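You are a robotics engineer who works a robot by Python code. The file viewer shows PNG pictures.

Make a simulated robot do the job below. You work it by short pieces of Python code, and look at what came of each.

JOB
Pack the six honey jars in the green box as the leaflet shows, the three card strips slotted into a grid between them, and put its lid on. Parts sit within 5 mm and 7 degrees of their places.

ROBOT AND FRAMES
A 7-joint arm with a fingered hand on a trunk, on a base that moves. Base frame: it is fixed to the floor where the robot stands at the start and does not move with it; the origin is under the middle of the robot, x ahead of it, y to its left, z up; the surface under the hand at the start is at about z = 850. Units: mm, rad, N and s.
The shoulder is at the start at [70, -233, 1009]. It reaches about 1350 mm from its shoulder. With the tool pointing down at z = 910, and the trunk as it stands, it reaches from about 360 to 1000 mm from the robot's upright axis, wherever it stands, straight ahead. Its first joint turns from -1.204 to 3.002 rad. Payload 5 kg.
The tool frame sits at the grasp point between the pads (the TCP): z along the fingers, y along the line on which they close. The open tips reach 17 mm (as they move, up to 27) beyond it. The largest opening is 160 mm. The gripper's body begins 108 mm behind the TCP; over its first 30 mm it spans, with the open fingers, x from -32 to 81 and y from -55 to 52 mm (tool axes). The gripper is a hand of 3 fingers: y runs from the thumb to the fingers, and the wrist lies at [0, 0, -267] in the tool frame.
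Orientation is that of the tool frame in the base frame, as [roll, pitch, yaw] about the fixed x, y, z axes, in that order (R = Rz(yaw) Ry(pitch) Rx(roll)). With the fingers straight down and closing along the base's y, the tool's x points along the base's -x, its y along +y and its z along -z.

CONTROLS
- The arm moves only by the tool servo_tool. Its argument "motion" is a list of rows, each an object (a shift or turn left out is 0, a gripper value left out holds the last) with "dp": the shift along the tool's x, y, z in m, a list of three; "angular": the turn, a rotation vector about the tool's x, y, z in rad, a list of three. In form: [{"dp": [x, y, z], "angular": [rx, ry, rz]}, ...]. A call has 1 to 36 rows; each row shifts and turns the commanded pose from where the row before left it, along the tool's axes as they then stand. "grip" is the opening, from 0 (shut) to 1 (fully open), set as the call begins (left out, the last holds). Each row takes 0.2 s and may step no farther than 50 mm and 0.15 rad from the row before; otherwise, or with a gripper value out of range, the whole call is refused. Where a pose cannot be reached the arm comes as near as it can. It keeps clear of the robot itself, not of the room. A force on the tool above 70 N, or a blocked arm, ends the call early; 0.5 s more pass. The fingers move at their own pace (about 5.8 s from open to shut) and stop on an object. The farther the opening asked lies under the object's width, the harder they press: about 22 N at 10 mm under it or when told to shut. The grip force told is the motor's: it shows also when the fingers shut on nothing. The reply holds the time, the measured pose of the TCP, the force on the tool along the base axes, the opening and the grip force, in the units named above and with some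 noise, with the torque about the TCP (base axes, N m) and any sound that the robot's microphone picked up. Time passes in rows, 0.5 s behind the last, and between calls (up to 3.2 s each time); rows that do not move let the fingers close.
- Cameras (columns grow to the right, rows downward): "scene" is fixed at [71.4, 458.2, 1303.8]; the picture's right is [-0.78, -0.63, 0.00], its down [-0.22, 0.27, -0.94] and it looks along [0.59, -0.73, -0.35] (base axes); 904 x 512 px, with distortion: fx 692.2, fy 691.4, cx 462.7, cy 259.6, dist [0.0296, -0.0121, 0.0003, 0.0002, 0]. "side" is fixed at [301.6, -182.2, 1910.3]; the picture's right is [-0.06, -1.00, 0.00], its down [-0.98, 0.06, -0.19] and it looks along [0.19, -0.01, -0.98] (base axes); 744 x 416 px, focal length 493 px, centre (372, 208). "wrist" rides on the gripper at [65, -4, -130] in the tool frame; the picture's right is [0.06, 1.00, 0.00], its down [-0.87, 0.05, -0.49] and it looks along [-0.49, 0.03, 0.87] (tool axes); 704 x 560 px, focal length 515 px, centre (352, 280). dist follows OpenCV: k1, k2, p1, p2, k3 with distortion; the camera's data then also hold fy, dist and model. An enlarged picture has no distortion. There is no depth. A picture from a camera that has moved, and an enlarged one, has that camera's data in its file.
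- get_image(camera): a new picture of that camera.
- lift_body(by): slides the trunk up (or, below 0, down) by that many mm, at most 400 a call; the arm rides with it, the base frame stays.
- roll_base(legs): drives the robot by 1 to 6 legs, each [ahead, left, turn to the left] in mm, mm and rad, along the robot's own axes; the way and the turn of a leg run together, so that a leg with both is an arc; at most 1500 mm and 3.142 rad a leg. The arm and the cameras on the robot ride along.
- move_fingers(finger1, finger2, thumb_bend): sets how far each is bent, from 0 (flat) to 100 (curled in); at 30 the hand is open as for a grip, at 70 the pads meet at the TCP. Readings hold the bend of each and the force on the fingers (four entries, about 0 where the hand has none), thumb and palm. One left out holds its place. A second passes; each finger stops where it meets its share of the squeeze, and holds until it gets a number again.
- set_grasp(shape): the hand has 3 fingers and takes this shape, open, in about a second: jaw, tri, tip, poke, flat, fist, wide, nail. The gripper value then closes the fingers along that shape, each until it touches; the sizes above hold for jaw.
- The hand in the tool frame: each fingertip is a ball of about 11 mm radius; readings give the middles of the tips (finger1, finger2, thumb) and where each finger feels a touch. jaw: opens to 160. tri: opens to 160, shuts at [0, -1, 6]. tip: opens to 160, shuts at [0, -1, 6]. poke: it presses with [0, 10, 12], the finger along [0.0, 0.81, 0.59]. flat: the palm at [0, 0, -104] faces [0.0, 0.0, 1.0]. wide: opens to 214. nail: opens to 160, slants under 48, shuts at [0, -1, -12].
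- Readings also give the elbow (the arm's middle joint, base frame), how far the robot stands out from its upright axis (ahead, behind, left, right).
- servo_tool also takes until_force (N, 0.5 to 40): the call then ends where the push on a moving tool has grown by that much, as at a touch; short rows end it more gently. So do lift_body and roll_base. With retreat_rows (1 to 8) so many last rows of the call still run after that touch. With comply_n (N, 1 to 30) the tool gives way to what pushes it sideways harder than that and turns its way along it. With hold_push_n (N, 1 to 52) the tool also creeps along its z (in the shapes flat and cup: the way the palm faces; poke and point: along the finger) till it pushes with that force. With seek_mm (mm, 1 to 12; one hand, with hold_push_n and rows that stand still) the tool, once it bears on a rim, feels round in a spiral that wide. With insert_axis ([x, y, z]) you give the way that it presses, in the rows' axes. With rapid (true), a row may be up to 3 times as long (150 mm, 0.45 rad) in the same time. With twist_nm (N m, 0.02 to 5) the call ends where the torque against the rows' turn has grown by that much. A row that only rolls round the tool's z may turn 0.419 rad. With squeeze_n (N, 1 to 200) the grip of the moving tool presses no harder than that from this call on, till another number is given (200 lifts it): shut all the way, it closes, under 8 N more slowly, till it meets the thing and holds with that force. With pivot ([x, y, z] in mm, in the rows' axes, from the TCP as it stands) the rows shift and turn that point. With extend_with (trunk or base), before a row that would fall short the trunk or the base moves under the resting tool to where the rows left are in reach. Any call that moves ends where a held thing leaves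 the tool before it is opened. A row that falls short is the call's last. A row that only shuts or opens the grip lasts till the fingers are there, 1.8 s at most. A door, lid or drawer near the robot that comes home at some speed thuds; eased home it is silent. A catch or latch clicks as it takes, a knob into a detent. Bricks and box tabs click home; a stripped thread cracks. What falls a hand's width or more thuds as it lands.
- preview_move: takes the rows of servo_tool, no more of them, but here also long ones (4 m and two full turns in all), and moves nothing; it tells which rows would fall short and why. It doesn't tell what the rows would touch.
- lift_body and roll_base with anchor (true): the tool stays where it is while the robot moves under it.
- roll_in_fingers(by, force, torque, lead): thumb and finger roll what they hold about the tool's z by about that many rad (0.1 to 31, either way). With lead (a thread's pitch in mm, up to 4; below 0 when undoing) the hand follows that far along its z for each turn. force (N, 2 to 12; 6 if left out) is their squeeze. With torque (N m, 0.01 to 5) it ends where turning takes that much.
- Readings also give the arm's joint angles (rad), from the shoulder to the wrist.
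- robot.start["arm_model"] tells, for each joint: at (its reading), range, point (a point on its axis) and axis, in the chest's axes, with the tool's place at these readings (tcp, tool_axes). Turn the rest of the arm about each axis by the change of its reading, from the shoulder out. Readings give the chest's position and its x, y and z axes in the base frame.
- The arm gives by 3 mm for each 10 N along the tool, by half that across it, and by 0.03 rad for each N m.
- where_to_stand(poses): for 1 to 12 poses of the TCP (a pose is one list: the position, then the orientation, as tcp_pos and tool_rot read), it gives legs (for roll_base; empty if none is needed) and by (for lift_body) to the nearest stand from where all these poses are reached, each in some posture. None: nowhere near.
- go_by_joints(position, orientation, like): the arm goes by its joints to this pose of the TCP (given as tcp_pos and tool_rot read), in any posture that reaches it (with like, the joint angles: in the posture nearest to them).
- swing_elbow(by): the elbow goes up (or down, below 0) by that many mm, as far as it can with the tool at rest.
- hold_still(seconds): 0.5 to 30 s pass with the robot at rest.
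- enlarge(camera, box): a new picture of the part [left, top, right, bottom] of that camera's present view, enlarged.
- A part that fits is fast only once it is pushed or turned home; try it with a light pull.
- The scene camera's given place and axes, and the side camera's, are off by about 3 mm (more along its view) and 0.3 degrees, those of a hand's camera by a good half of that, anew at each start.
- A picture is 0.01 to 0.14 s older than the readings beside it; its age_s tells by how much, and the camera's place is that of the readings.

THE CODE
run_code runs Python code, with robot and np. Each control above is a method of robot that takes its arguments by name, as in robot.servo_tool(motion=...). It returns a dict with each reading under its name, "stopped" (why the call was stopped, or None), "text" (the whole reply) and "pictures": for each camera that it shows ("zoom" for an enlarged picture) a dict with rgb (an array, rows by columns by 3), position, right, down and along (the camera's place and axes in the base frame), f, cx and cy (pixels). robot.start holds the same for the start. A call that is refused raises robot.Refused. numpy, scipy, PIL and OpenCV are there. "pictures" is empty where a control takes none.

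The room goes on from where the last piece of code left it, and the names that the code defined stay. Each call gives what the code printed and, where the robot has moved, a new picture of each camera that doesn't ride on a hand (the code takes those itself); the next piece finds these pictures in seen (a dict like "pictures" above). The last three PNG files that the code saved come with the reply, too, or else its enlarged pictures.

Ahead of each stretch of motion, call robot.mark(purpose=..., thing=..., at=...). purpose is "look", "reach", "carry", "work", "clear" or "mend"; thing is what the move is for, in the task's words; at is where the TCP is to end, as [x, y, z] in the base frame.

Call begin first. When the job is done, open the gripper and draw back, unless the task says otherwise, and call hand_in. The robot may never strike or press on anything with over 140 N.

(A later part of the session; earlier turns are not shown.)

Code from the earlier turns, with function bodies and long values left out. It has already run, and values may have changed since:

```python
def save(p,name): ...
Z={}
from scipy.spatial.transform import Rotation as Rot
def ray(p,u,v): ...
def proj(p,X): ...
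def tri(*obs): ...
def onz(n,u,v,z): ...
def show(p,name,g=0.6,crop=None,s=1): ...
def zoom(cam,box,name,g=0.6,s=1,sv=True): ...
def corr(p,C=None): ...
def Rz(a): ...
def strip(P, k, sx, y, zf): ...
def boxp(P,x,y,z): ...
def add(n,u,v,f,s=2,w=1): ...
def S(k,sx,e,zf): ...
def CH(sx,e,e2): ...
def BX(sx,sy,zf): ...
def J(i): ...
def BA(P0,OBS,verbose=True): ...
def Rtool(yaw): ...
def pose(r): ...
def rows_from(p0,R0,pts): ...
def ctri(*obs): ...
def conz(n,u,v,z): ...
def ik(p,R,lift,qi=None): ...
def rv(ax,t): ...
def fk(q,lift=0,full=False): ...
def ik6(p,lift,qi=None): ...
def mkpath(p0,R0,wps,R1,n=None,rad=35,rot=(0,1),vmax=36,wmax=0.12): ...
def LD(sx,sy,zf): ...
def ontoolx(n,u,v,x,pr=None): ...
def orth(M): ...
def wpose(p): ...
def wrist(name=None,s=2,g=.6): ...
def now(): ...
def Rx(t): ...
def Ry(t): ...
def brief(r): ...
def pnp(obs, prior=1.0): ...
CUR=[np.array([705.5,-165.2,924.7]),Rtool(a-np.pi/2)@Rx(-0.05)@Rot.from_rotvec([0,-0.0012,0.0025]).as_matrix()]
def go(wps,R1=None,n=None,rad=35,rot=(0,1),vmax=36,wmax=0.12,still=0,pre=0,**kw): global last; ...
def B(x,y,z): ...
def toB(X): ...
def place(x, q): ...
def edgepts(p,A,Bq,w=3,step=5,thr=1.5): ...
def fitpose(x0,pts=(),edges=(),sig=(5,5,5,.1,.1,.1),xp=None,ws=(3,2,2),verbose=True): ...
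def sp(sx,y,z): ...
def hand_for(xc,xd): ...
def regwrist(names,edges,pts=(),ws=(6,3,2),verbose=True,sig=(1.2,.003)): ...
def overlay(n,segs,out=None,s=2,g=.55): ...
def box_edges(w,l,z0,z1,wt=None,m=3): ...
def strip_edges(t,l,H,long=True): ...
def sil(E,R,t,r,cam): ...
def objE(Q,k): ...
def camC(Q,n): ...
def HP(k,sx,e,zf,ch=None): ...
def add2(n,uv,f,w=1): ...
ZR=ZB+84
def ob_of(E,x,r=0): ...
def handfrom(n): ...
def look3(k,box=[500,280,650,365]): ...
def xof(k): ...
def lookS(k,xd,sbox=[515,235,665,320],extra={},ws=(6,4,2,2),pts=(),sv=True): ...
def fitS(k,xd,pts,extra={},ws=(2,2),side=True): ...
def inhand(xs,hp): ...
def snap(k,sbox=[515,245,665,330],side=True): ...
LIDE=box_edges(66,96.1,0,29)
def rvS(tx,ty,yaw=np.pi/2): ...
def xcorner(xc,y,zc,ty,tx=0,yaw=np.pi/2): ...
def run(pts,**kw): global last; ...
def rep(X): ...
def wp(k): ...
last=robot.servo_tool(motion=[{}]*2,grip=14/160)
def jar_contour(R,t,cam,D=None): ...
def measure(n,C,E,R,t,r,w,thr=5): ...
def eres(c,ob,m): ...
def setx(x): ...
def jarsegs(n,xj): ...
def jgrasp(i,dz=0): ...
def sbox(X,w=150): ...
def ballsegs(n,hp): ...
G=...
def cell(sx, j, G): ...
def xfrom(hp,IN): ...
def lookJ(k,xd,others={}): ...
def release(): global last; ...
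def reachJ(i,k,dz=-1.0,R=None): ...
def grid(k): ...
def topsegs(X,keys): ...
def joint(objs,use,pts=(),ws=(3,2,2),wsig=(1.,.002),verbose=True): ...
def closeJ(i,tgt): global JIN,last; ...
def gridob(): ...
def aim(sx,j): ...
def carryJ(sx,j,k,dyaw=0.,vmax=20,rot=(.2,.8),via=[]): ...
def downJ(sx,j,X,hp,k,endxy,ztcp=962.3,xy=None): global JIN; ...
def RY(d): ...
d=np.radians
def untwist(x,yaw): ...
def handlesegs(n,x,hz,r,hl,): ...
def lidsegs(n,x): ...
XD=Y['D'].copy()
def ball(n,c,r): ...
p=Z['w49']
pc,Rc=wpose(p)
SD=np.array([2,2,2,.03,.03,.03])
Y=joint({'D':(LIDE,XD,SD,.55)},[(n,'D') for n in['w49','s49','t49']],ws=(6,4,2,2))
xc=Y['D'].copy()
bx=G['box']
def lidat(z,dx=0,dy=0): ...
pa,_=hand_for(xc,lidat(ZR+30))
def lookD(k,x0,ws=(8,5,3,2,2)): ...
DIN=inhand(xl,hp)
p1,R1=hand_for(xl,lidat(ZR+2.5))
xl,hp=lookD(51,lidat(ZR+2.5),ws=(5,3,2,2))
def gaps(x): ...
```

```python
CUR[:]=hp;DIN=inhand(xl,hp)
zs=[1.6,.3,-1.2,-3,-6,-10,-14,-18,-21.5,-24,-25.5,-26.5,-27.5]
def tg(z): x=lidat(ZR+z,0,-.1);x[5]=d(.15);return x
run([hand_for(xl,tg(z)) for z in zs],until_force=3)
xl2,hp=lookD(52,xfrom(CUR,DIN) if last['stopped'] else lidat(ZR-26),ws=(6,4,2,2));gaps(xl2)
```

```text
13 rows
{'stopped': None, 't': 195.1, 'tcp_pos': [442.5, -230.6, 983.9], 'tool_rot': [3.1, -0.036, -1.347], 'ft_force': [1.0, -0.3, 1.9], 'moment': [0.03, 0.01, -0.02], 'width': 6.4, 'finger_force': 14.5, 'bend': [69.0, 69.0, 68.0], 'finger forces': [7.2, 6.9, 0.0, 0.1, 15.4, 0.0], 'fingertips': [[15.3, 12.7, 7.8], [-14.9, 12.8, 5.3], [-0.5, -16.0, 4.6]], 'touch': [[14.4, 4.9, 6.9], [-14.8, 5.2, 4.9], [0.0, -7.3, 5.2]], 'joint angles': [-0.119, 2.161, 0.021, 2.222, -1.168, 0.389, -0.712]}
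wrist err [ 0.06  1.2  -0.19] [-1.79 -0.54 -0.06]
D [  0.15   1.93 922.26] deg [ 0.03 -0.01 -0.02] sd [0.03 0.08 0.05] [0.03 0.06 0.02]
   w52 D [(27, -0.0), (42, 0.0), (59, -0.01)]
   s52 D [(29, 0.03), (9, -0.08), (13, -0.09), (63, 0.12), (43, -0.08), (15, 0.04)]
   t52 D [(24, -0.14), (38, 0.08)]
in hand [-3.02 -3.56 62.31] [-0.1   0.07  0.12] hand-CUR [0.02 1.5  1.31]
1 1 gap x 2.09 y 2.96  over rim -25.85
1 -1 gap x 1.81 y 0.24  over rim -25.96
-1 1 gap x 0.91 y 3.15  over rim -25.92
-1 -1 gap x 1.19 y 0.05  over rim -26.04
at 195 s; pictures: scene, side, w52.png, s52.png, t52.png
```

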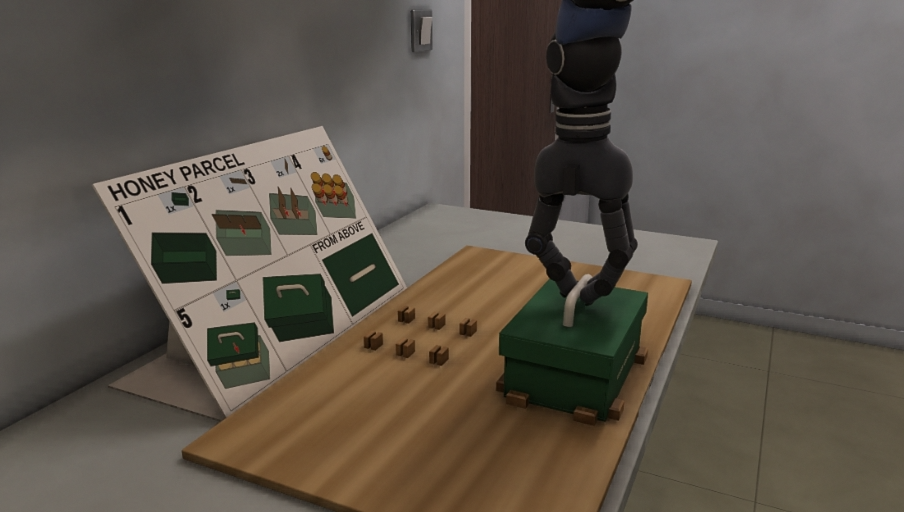

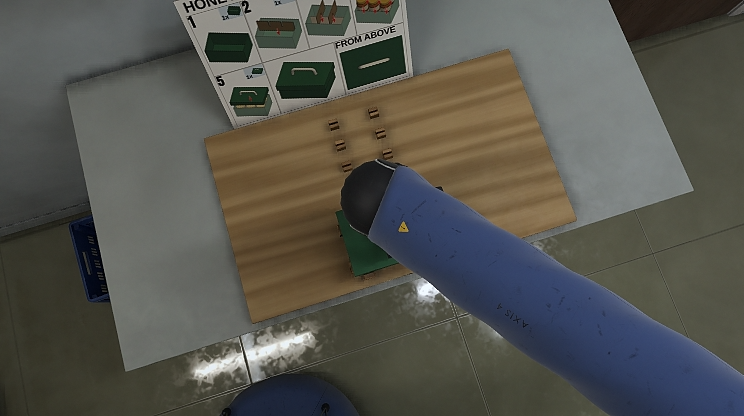

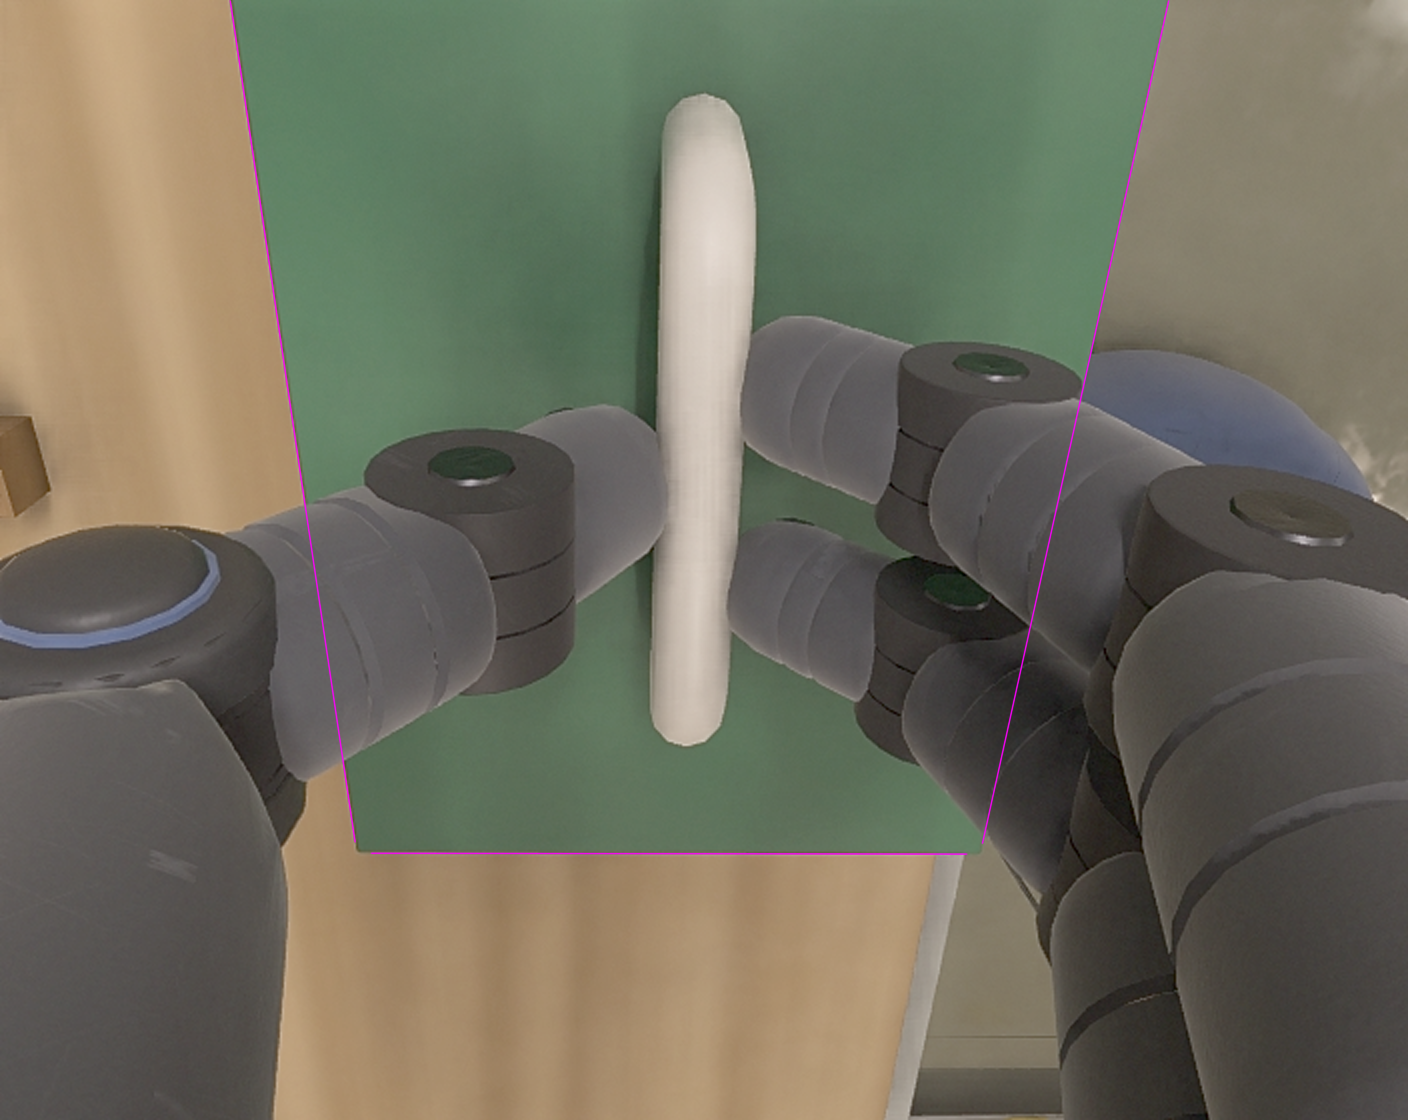

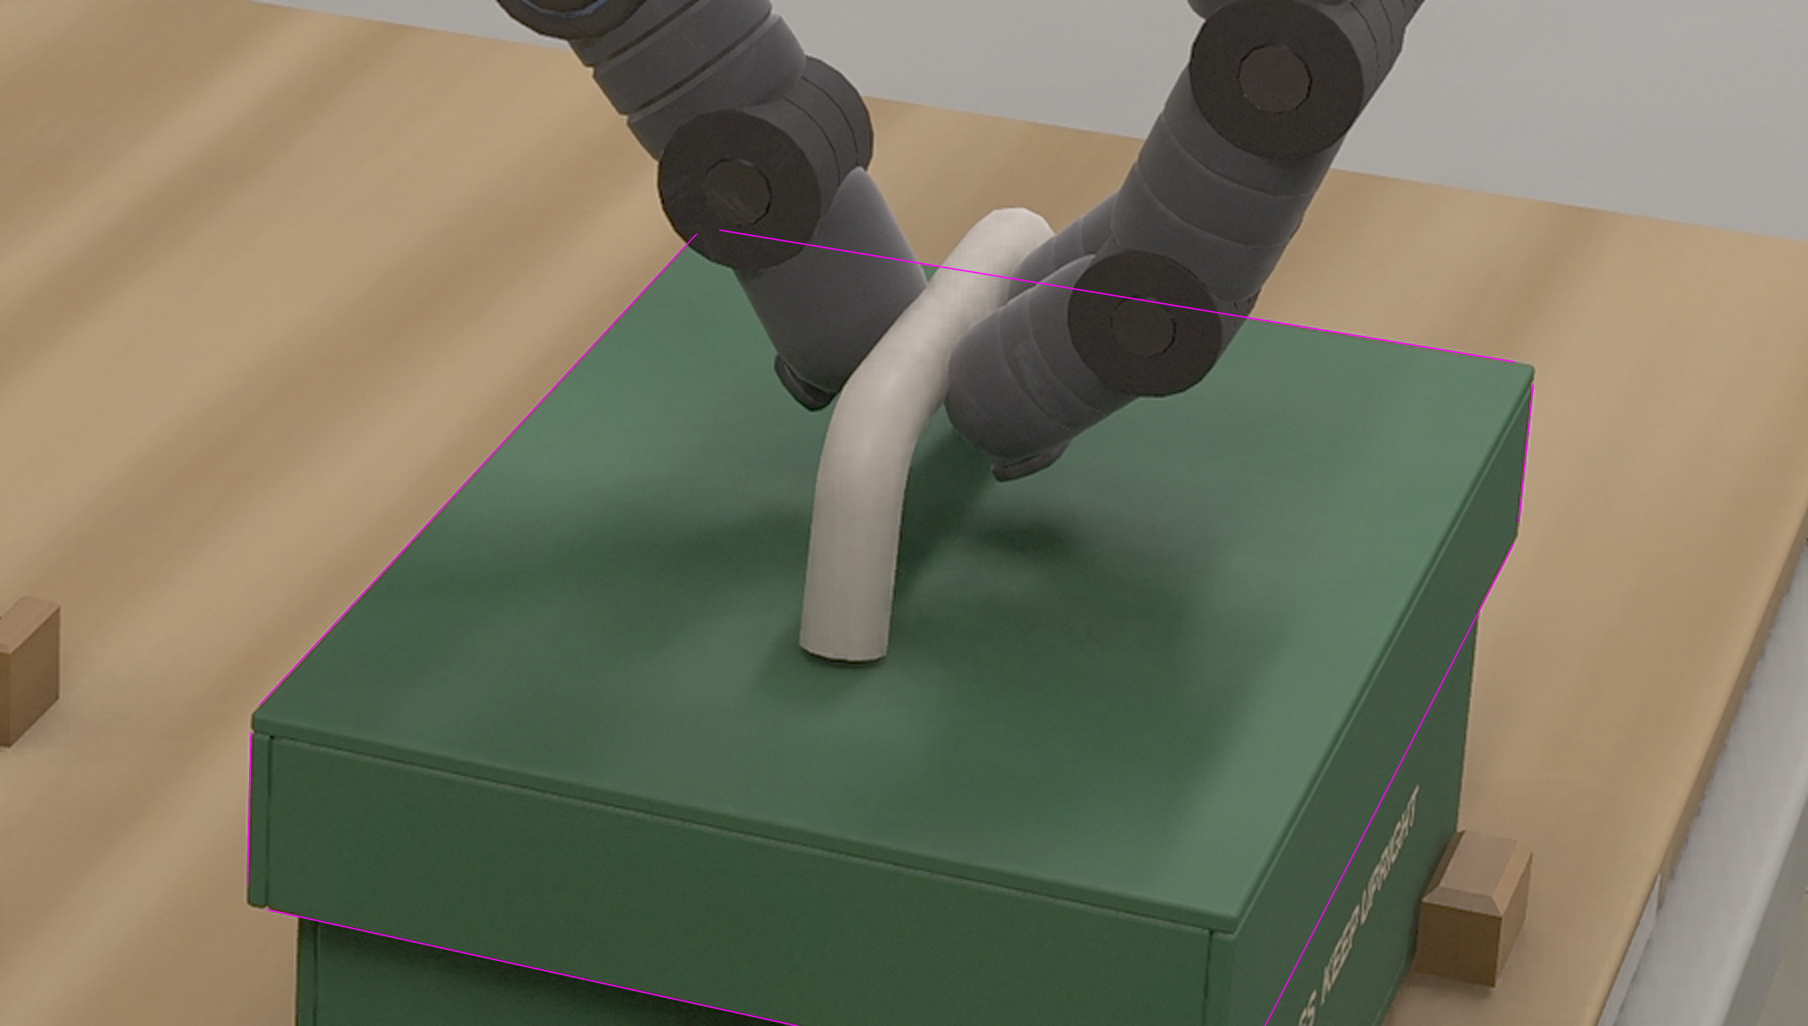

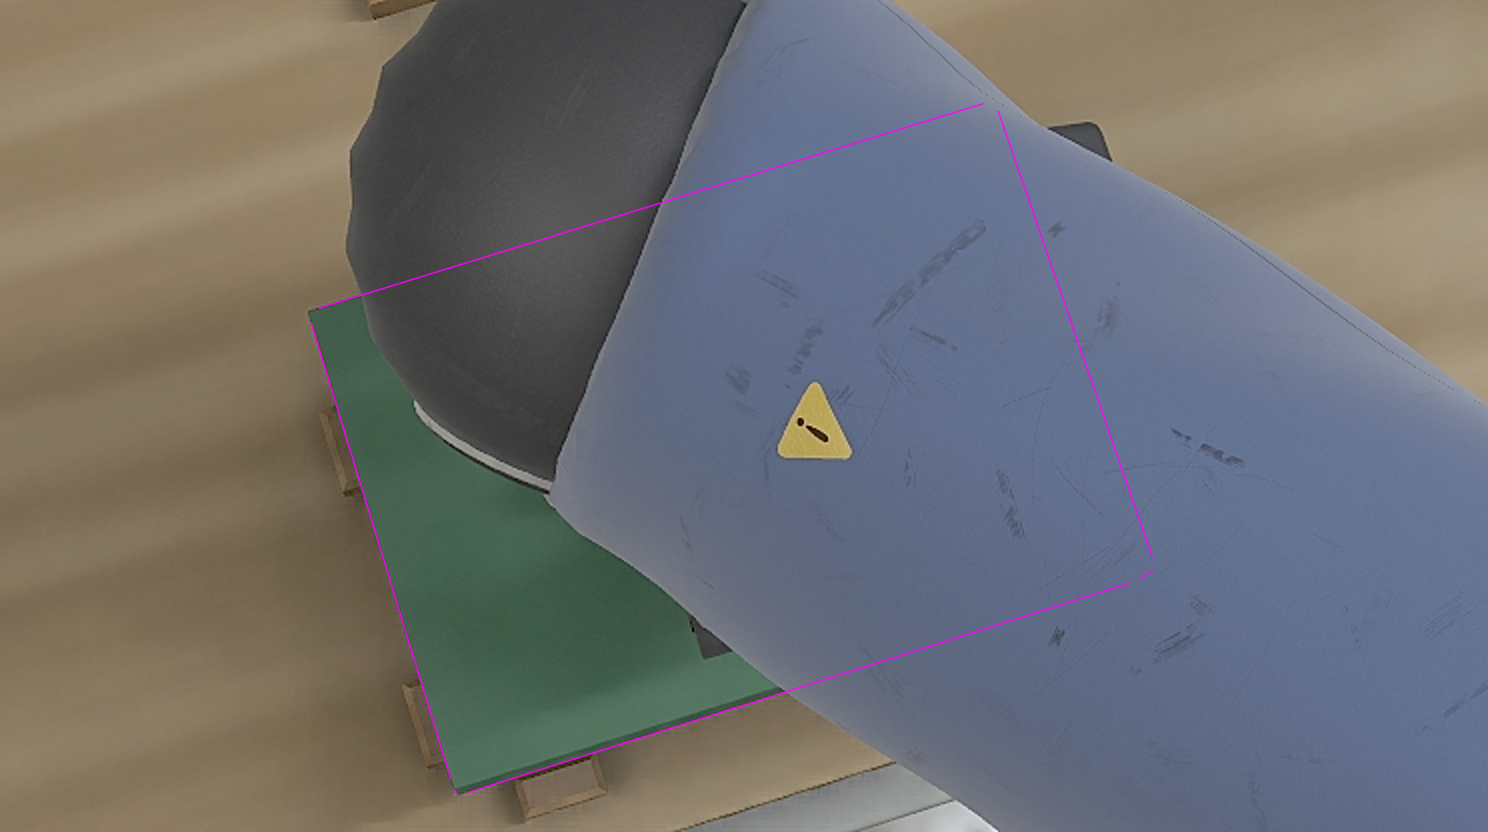

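```python
robot.mark(purpose='work',thing='lid',at=(CUR[0]+[0,0,-2]).tolist())
go([CUR[0]+[0,0,-3.]],n=4,still=2,until_force=9)
print(last['text'])
xl3,hp=lookD(53,xl2,ws=(4,2,2));gaps(xl3)
```

```text
6 rows
{'stopped': None, 't': 196.5, 'tcp_pos': [442.6, -231.0, 983.4], 'tool_rot': [3.101, -0.039, -1.35], 'ft_force': [-0.4, -0.1, 6.8], 'mean force': [-0.34, 0.81, 7.19], 'moment': [-0.02, -0.01, 0.03], 'width': 6.4, 'finger_force': 14.1, 'bend': [69.0, 69.0, 68.0], 'finger forces': [8.1, 7.6, 0.1, 0.1, 16.0, 0.1], 'fingertips': [[15.3, 12.7, 7.8], [-14.9, 12.8, 5.3], [-0.5, -16.0, 4.6]], 'touch': [[14.0, 5.4, 5.2], [-15.5, 5.5, 4.3], [0.1, -6.8, 4.9]], 'joint angles': [-0.122, 2.159, 0.019, 2.22, -1.166, 0.387, -0.716]}
  read-tgt [0.99 0.28 2.97] [3.51 0.01 8.94]  cam-tgt [1.19 0.23 3.16] [ 2.32 -2.12  5.49]
t: 196.5
tcp_pos: [442.6, -231.0, 983.4]
tool_rot: [3.101, -0.039, -1.35]
ft_force: [-0.4, -0.1, 6.8]
mean force: [-0.34, 0.81, 7.19]
moment: [-0.02, -0.01, 0.03]
width: 6.4
finger_force: 14.1
shape: jaw
bend: [69.0, 69.0, 68.0]
finger forces: [8.1, 7.6, 0.1, 0.1, 16.0, 0.1]
fingertips: [[15.3, 12.7, 7.8], [-14.9, 12.8, 5.3], [-0.5, -16.0, 4.6]]
touch: [[14.0, 5.4, 5.2], [-15.5, 5.5, 4.3], [0.1, -6.8, 4.9]]
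joint angles: [-0.122, 2.159, 0.019, 2.22, -1.166, 0.387, -0.716]
elbow: [149.0, -479.8, 1502.9]
joints allow a turn about the tool's z of: [3.665, -2.269]
trunk travel left (down, up): [-589.0, 351.0]
robot x, y, heading: [-204.0, 137.8, 0.319]
stands out: [575.0, 280.0, 280.0, 809.0]
chest position: [-200.9, 134.6, 1197.5]
chest axes: [[0.9504, 0.3112, -0.002], [-0.3112, 0.9503, 0.0051], [0.0035, -0.0042, 1.0]]
wrist err [ 0.16  1.24 -0.9 ] [-1.26  0.43  0.1 ]
D [ -0.06   1.45 921.24] deg [ 0.06 -0.01 -0.03] sd [0.03 0.08 0.05] [0.03 0.07 0.02]
   w53 D [(27, -0.01), (42, 0.01), (59, -0.01)]
   s53 D [(30, -0.01), (10, -0.07), (13, -0.04), (63, 0.18), (40, -0.09), (15, 0.11)]
   t53 D [(22, 0.07), (6, -0.07), (39, 0.03)]
in hand [-3.09 -3.36 61.74] [-0.12  0.11  0.14] hand-CUR [0.08 0.87 2.72]
1 1 gap x 1.89 y 2.47  over rim -26.81
1 -1 gap x 1.59 y 0.73  over rim -27.01
-1 1 gap x 1.11 y 2.67  over rim -26.90
-1 -1 gap x 1.41 y 0.53  over rim -27.09
at 197 s; pictures: scene, side, w53.png, s53.png, t53.png
```

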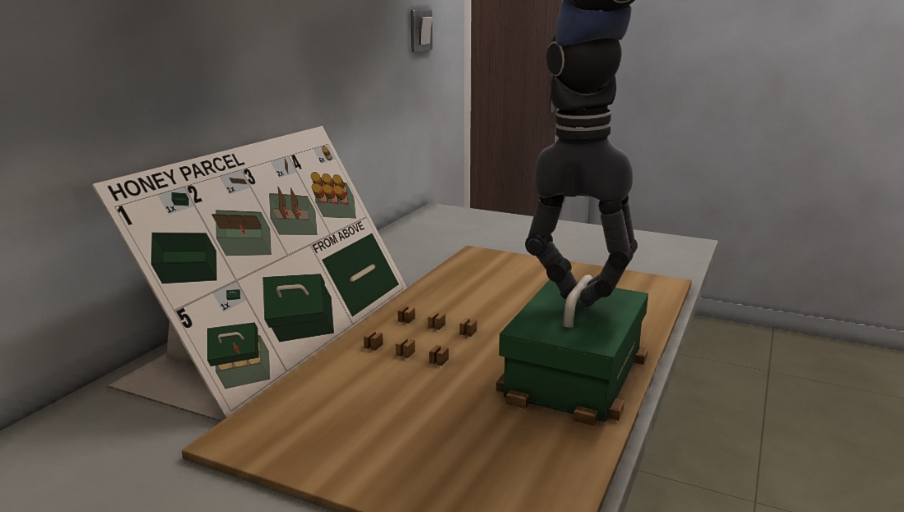

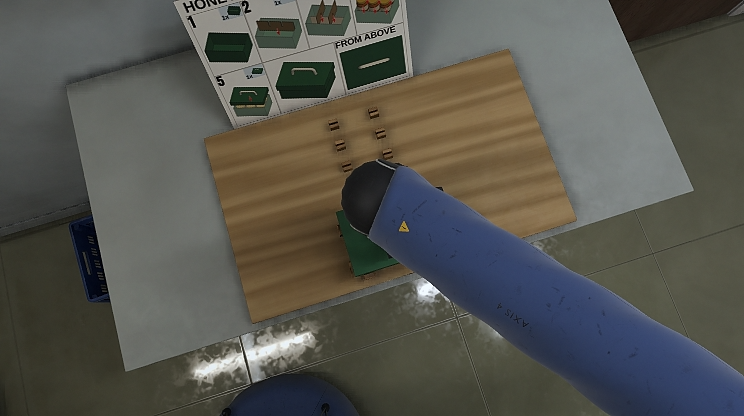

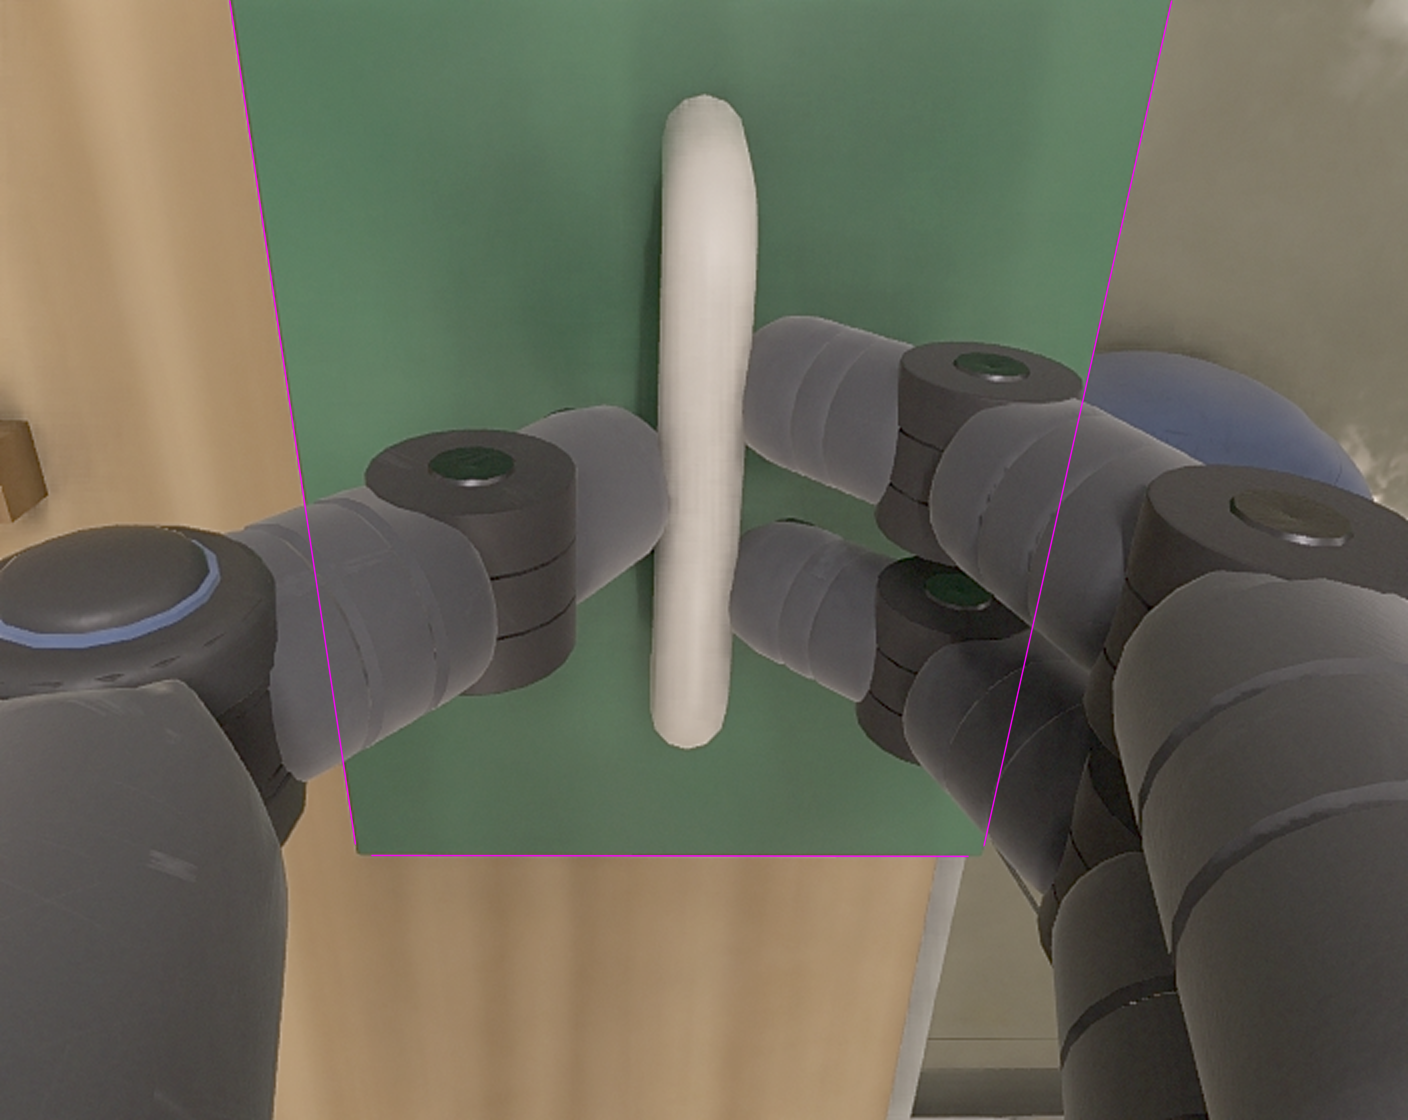

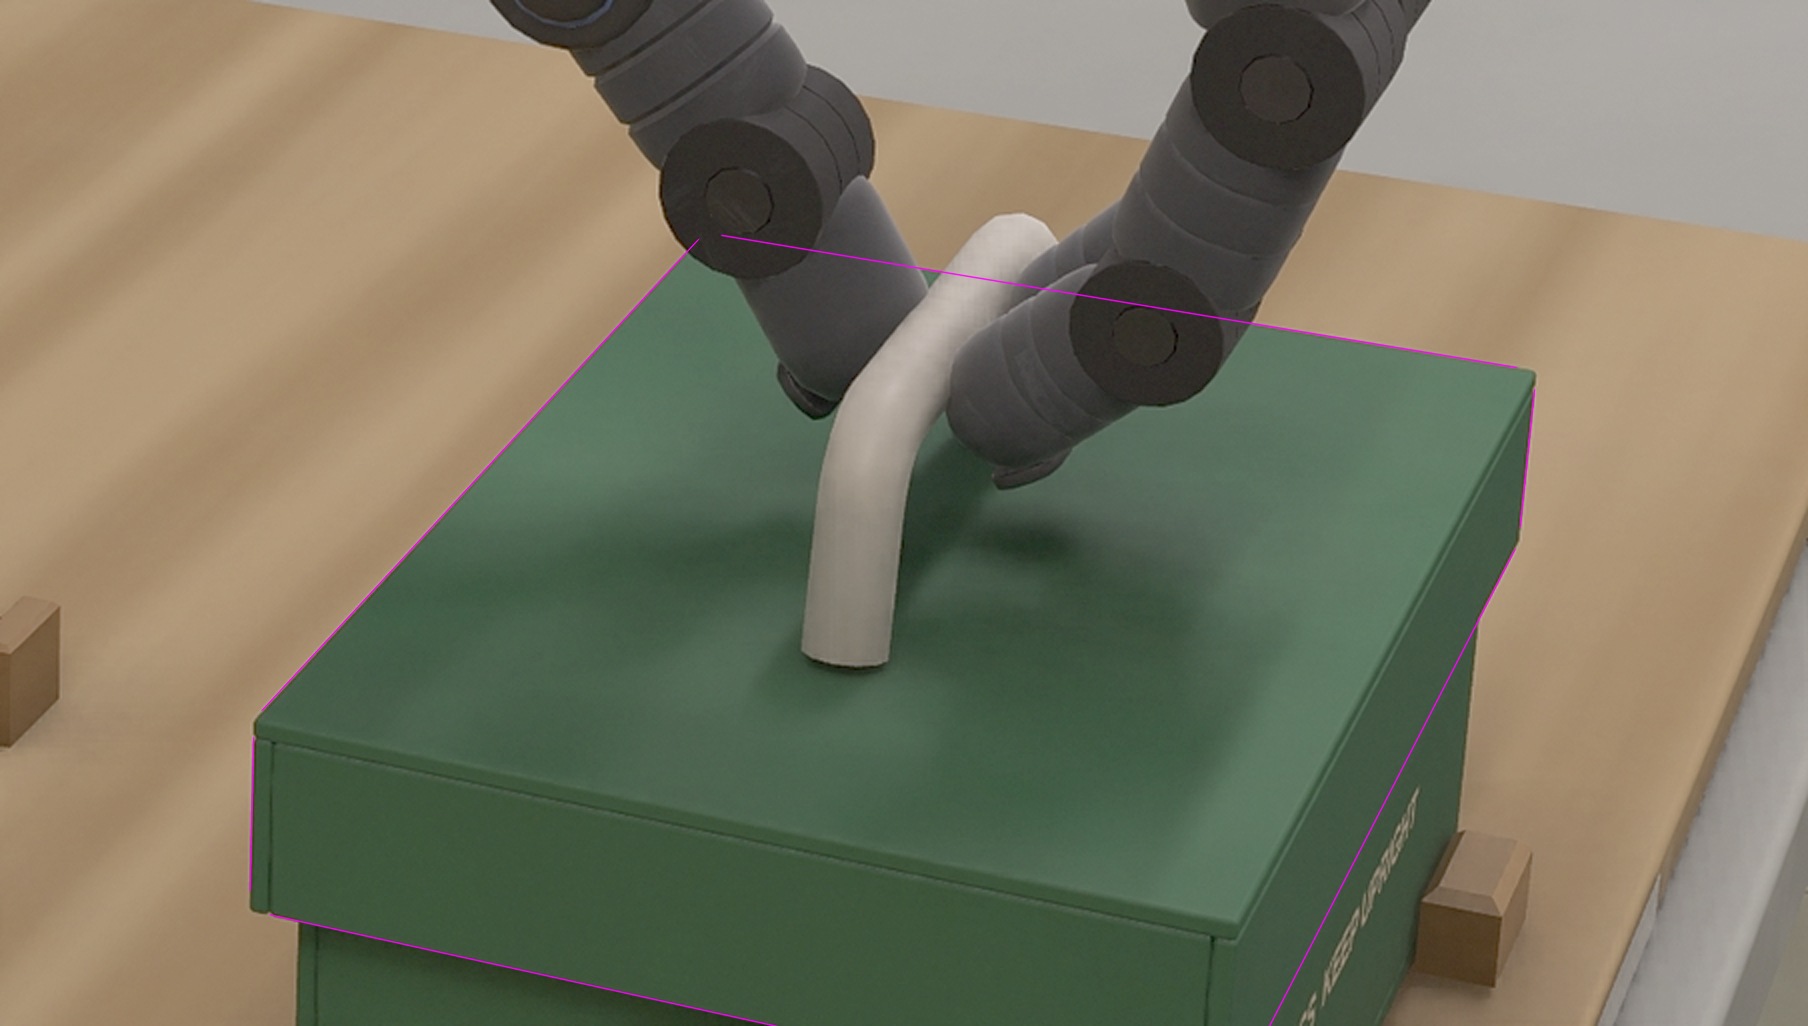

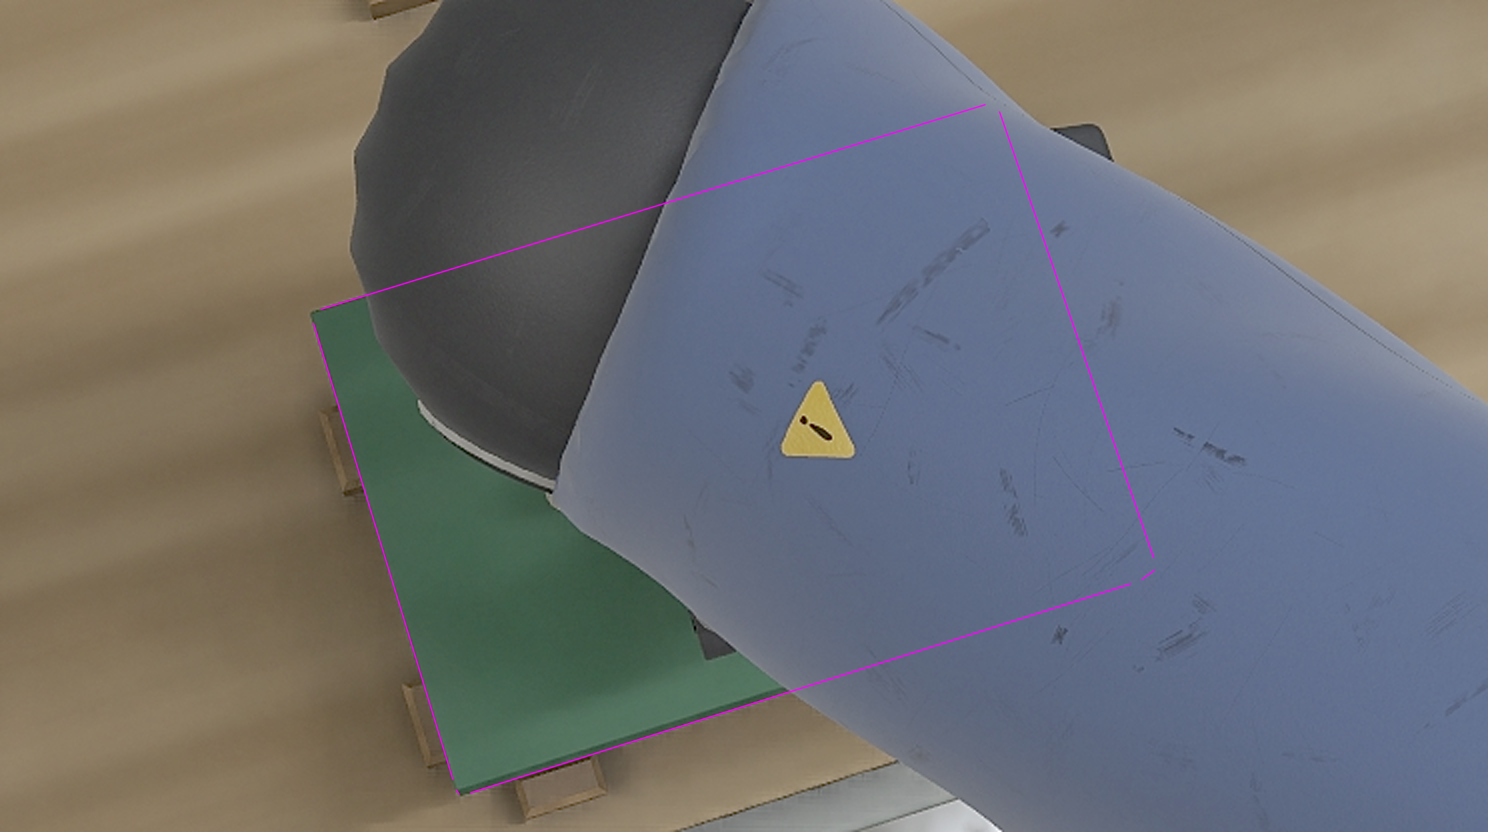

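```python
p0=CUR[0].copy();pe=np.r_[p0[0]-10,p0[1]-120,1110]
robot.mark(purpose='clear',thing='lid',at=pe.tolist())
pts=[(p0+[0,0,z],CUR[1]) for z in(2,3.5,4,5)]+mkpath(p0+[0,0,5],CUR[1],[p0+[0,0,75],pe],CUR[1],rad=30,vmax=24)
run(pts,grip=70/160)
zoom('scene',[440,262,720,421],'s54',s=2);zoom('side',[322,170,466,282],'t54',s=2)
Y=joint({'D':(LIDE,xl3,SD,.55)},[(n,'D') for n in['s54','t54']],ws=(5,3,2,2));gaps(Y['D'])
zoom('scene',[85,120,425,420],'leaf54',s=2);
```

```text
15 rows
{'stopped': None, 't': 199.8, 'tcp_pos': [430.5, -350.1, 1109.9], 'tool_rot': [3.099, -0.035, -1.349], 'ft_force': [-0.5, -0.5, -0.2], 'moment': [0.02, -0.01, 0.02], 'width': 69.6, 'finger_force': 0.1, 'bend': [53.0, 53.0, 53.0], 'finger forces': [0.1, 0.0, 0.0, 0.0, 0.0, 0.0], 'fingertips': [[14.8, 45.1, 7.8], [-15.4, 45.3, 5.5], [-0.4, -47.6, 4.8]], 'joint angles': [0.192, 2.299, -0.244, 2.068, -1.257, 0.6, -1.058]}
wrist err [0. 0. 0.] [0. 0. 0.]
D [ -0.46   1.53 922.28] deg [ 0.07  0.04 -0.06] sd [0.04 0.06 0.05] [0.03 0.06 0.03]
   s54 D [(51, -0.0), (8, -0.0), (10, -0.11), (48, 0.13), (71, -0.04), (11, -0.0)]
   t54 D [(47, 0.03), (53, 0.02), (69, -0.32), (37, 0.02)]
1 1 gap x 1.55 y 2.51  over rim -25.82
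1 -1 gap x 1.14 y 0.69  over rim -26.04
-1 1 gap x 1.45 y 2.79  over rim -25.80
-1 -1 gap x 1.86 y 0.40  over rim -26.02
at 200 s; pictures: scene, side, s54.png, t54.png, leaf54.png
```

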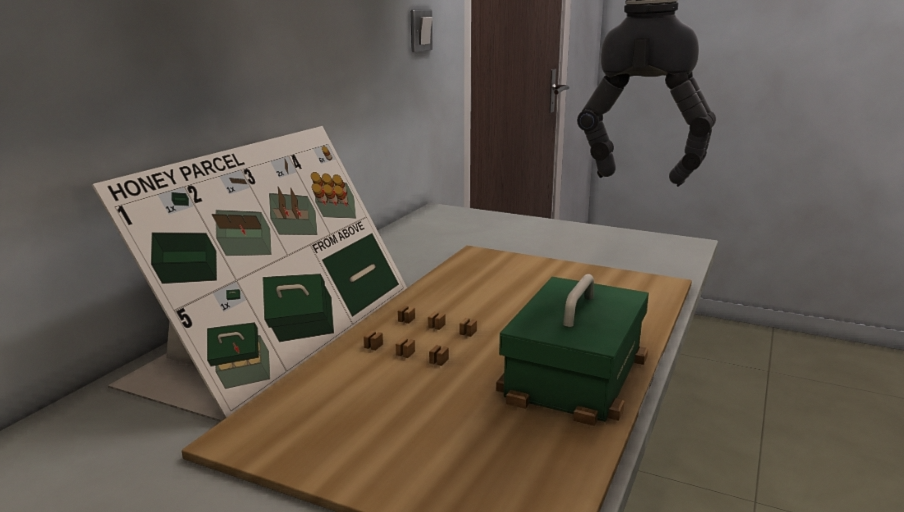

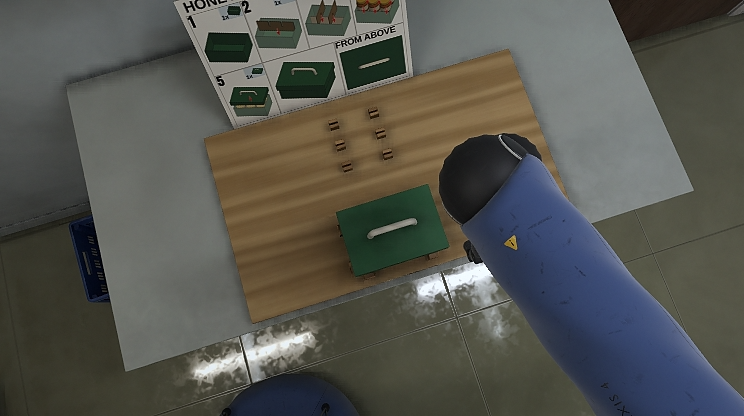

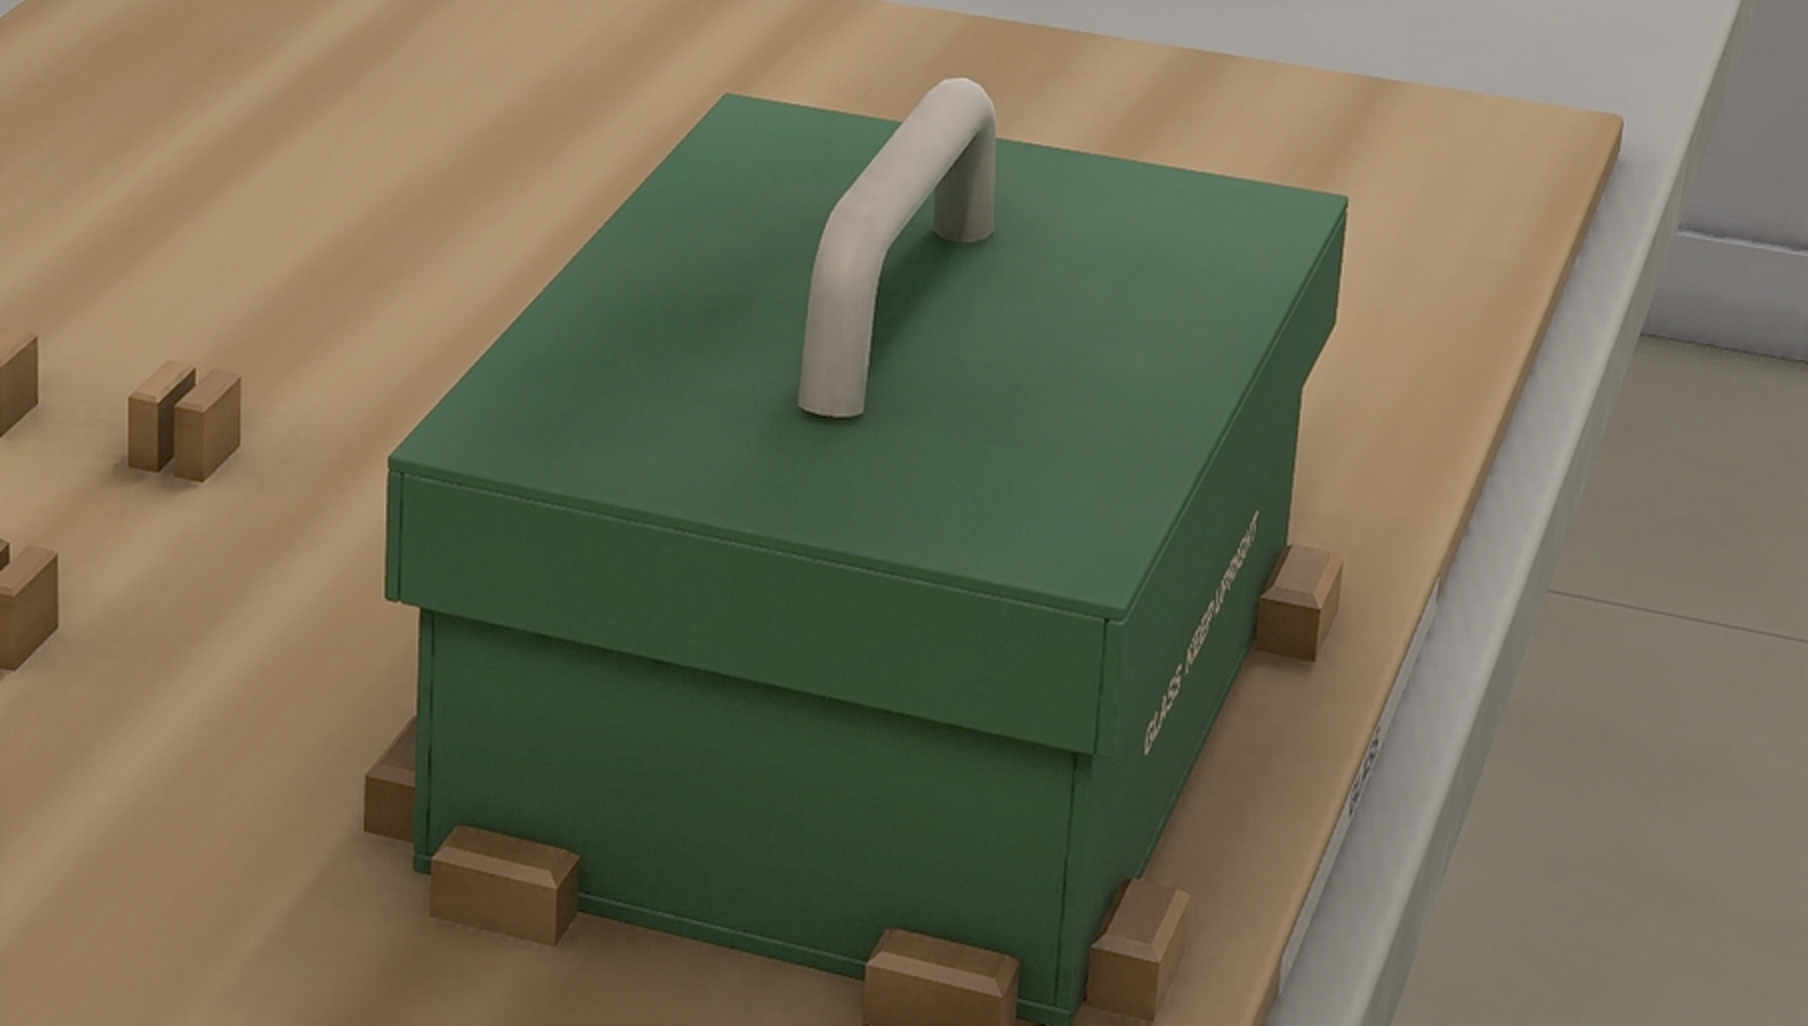

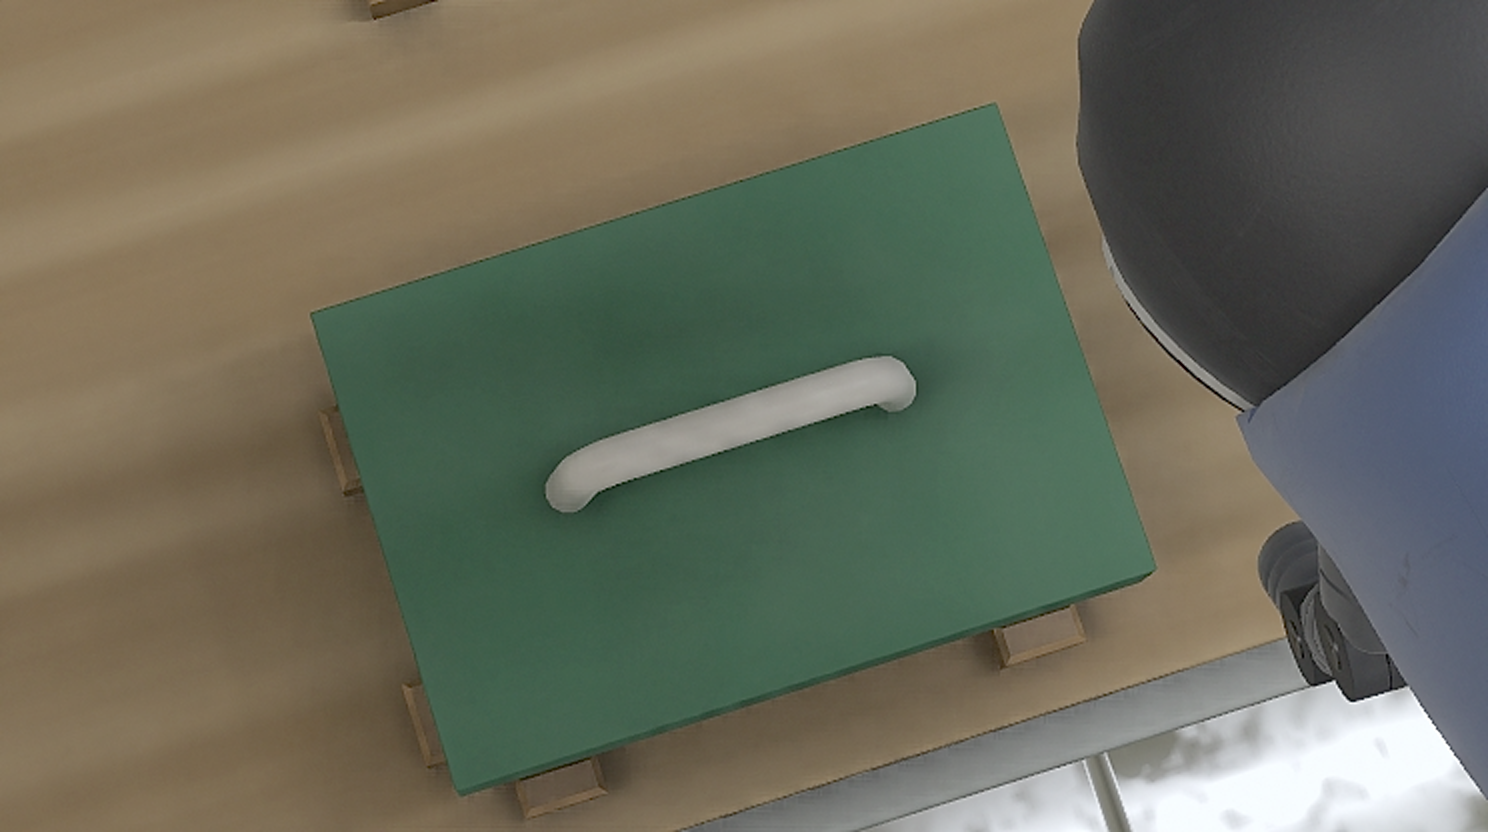

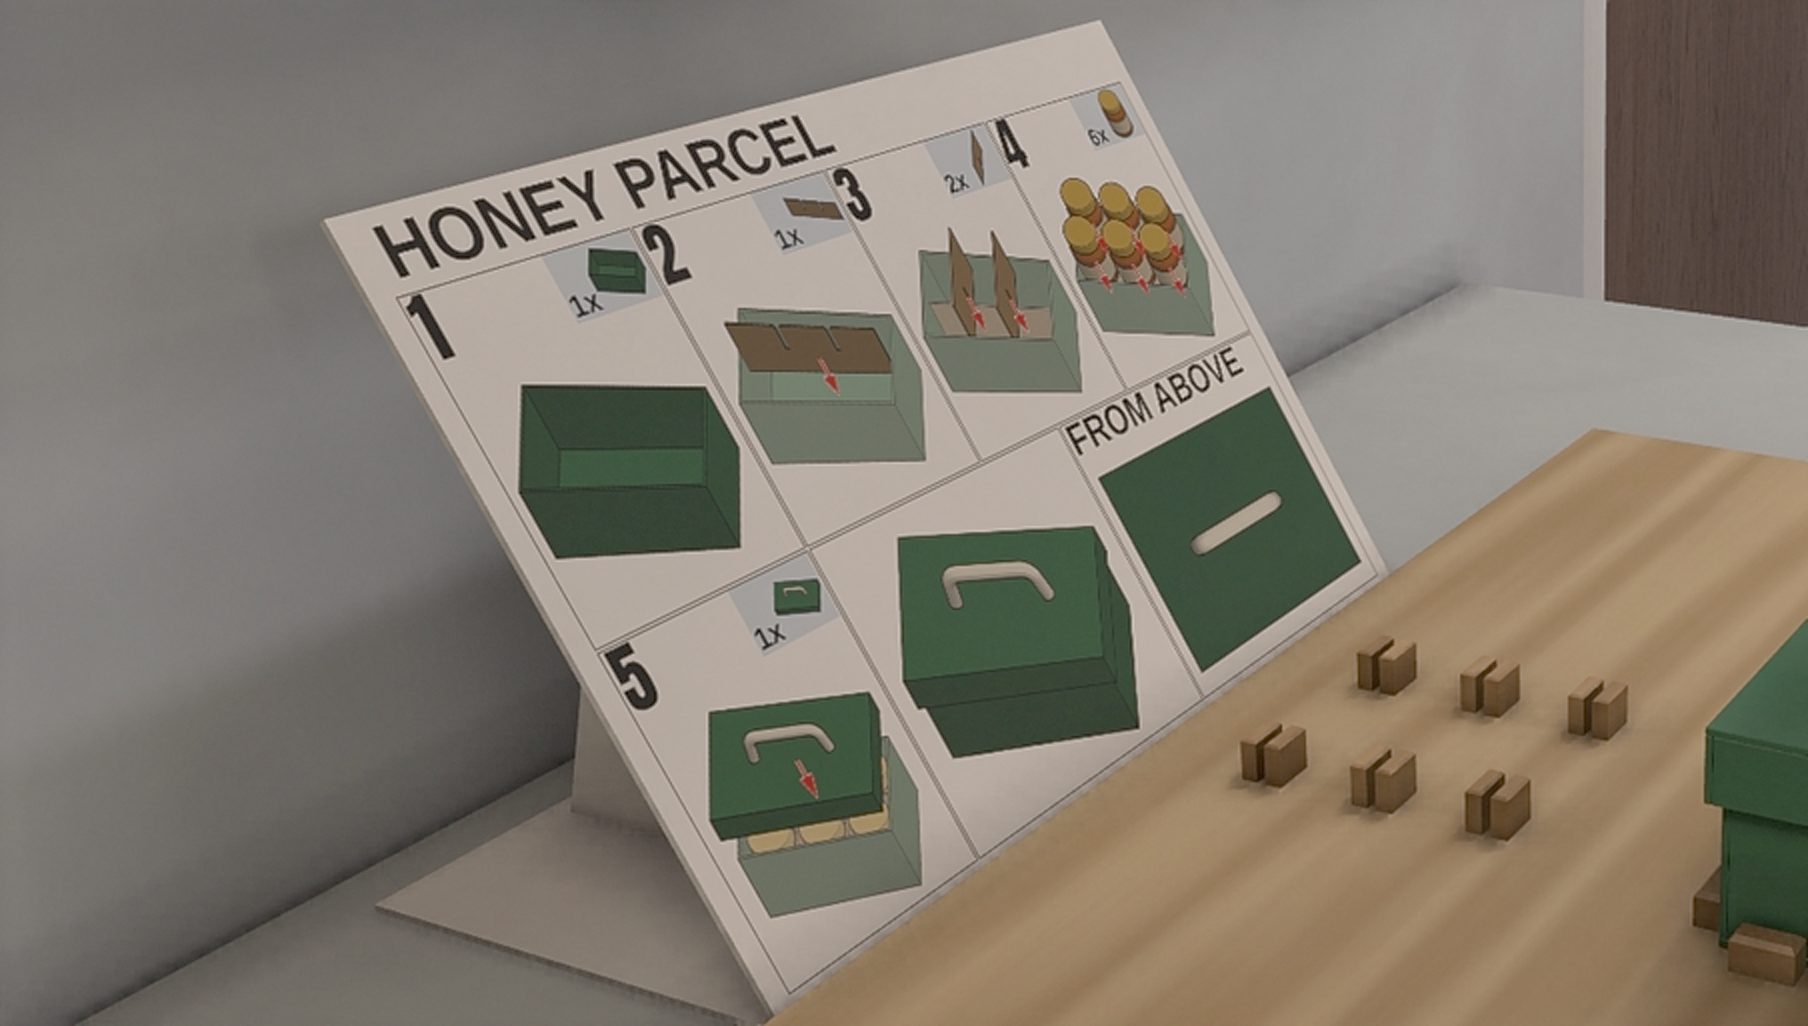

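Request:
hand_in()

```text
Handed in.
```

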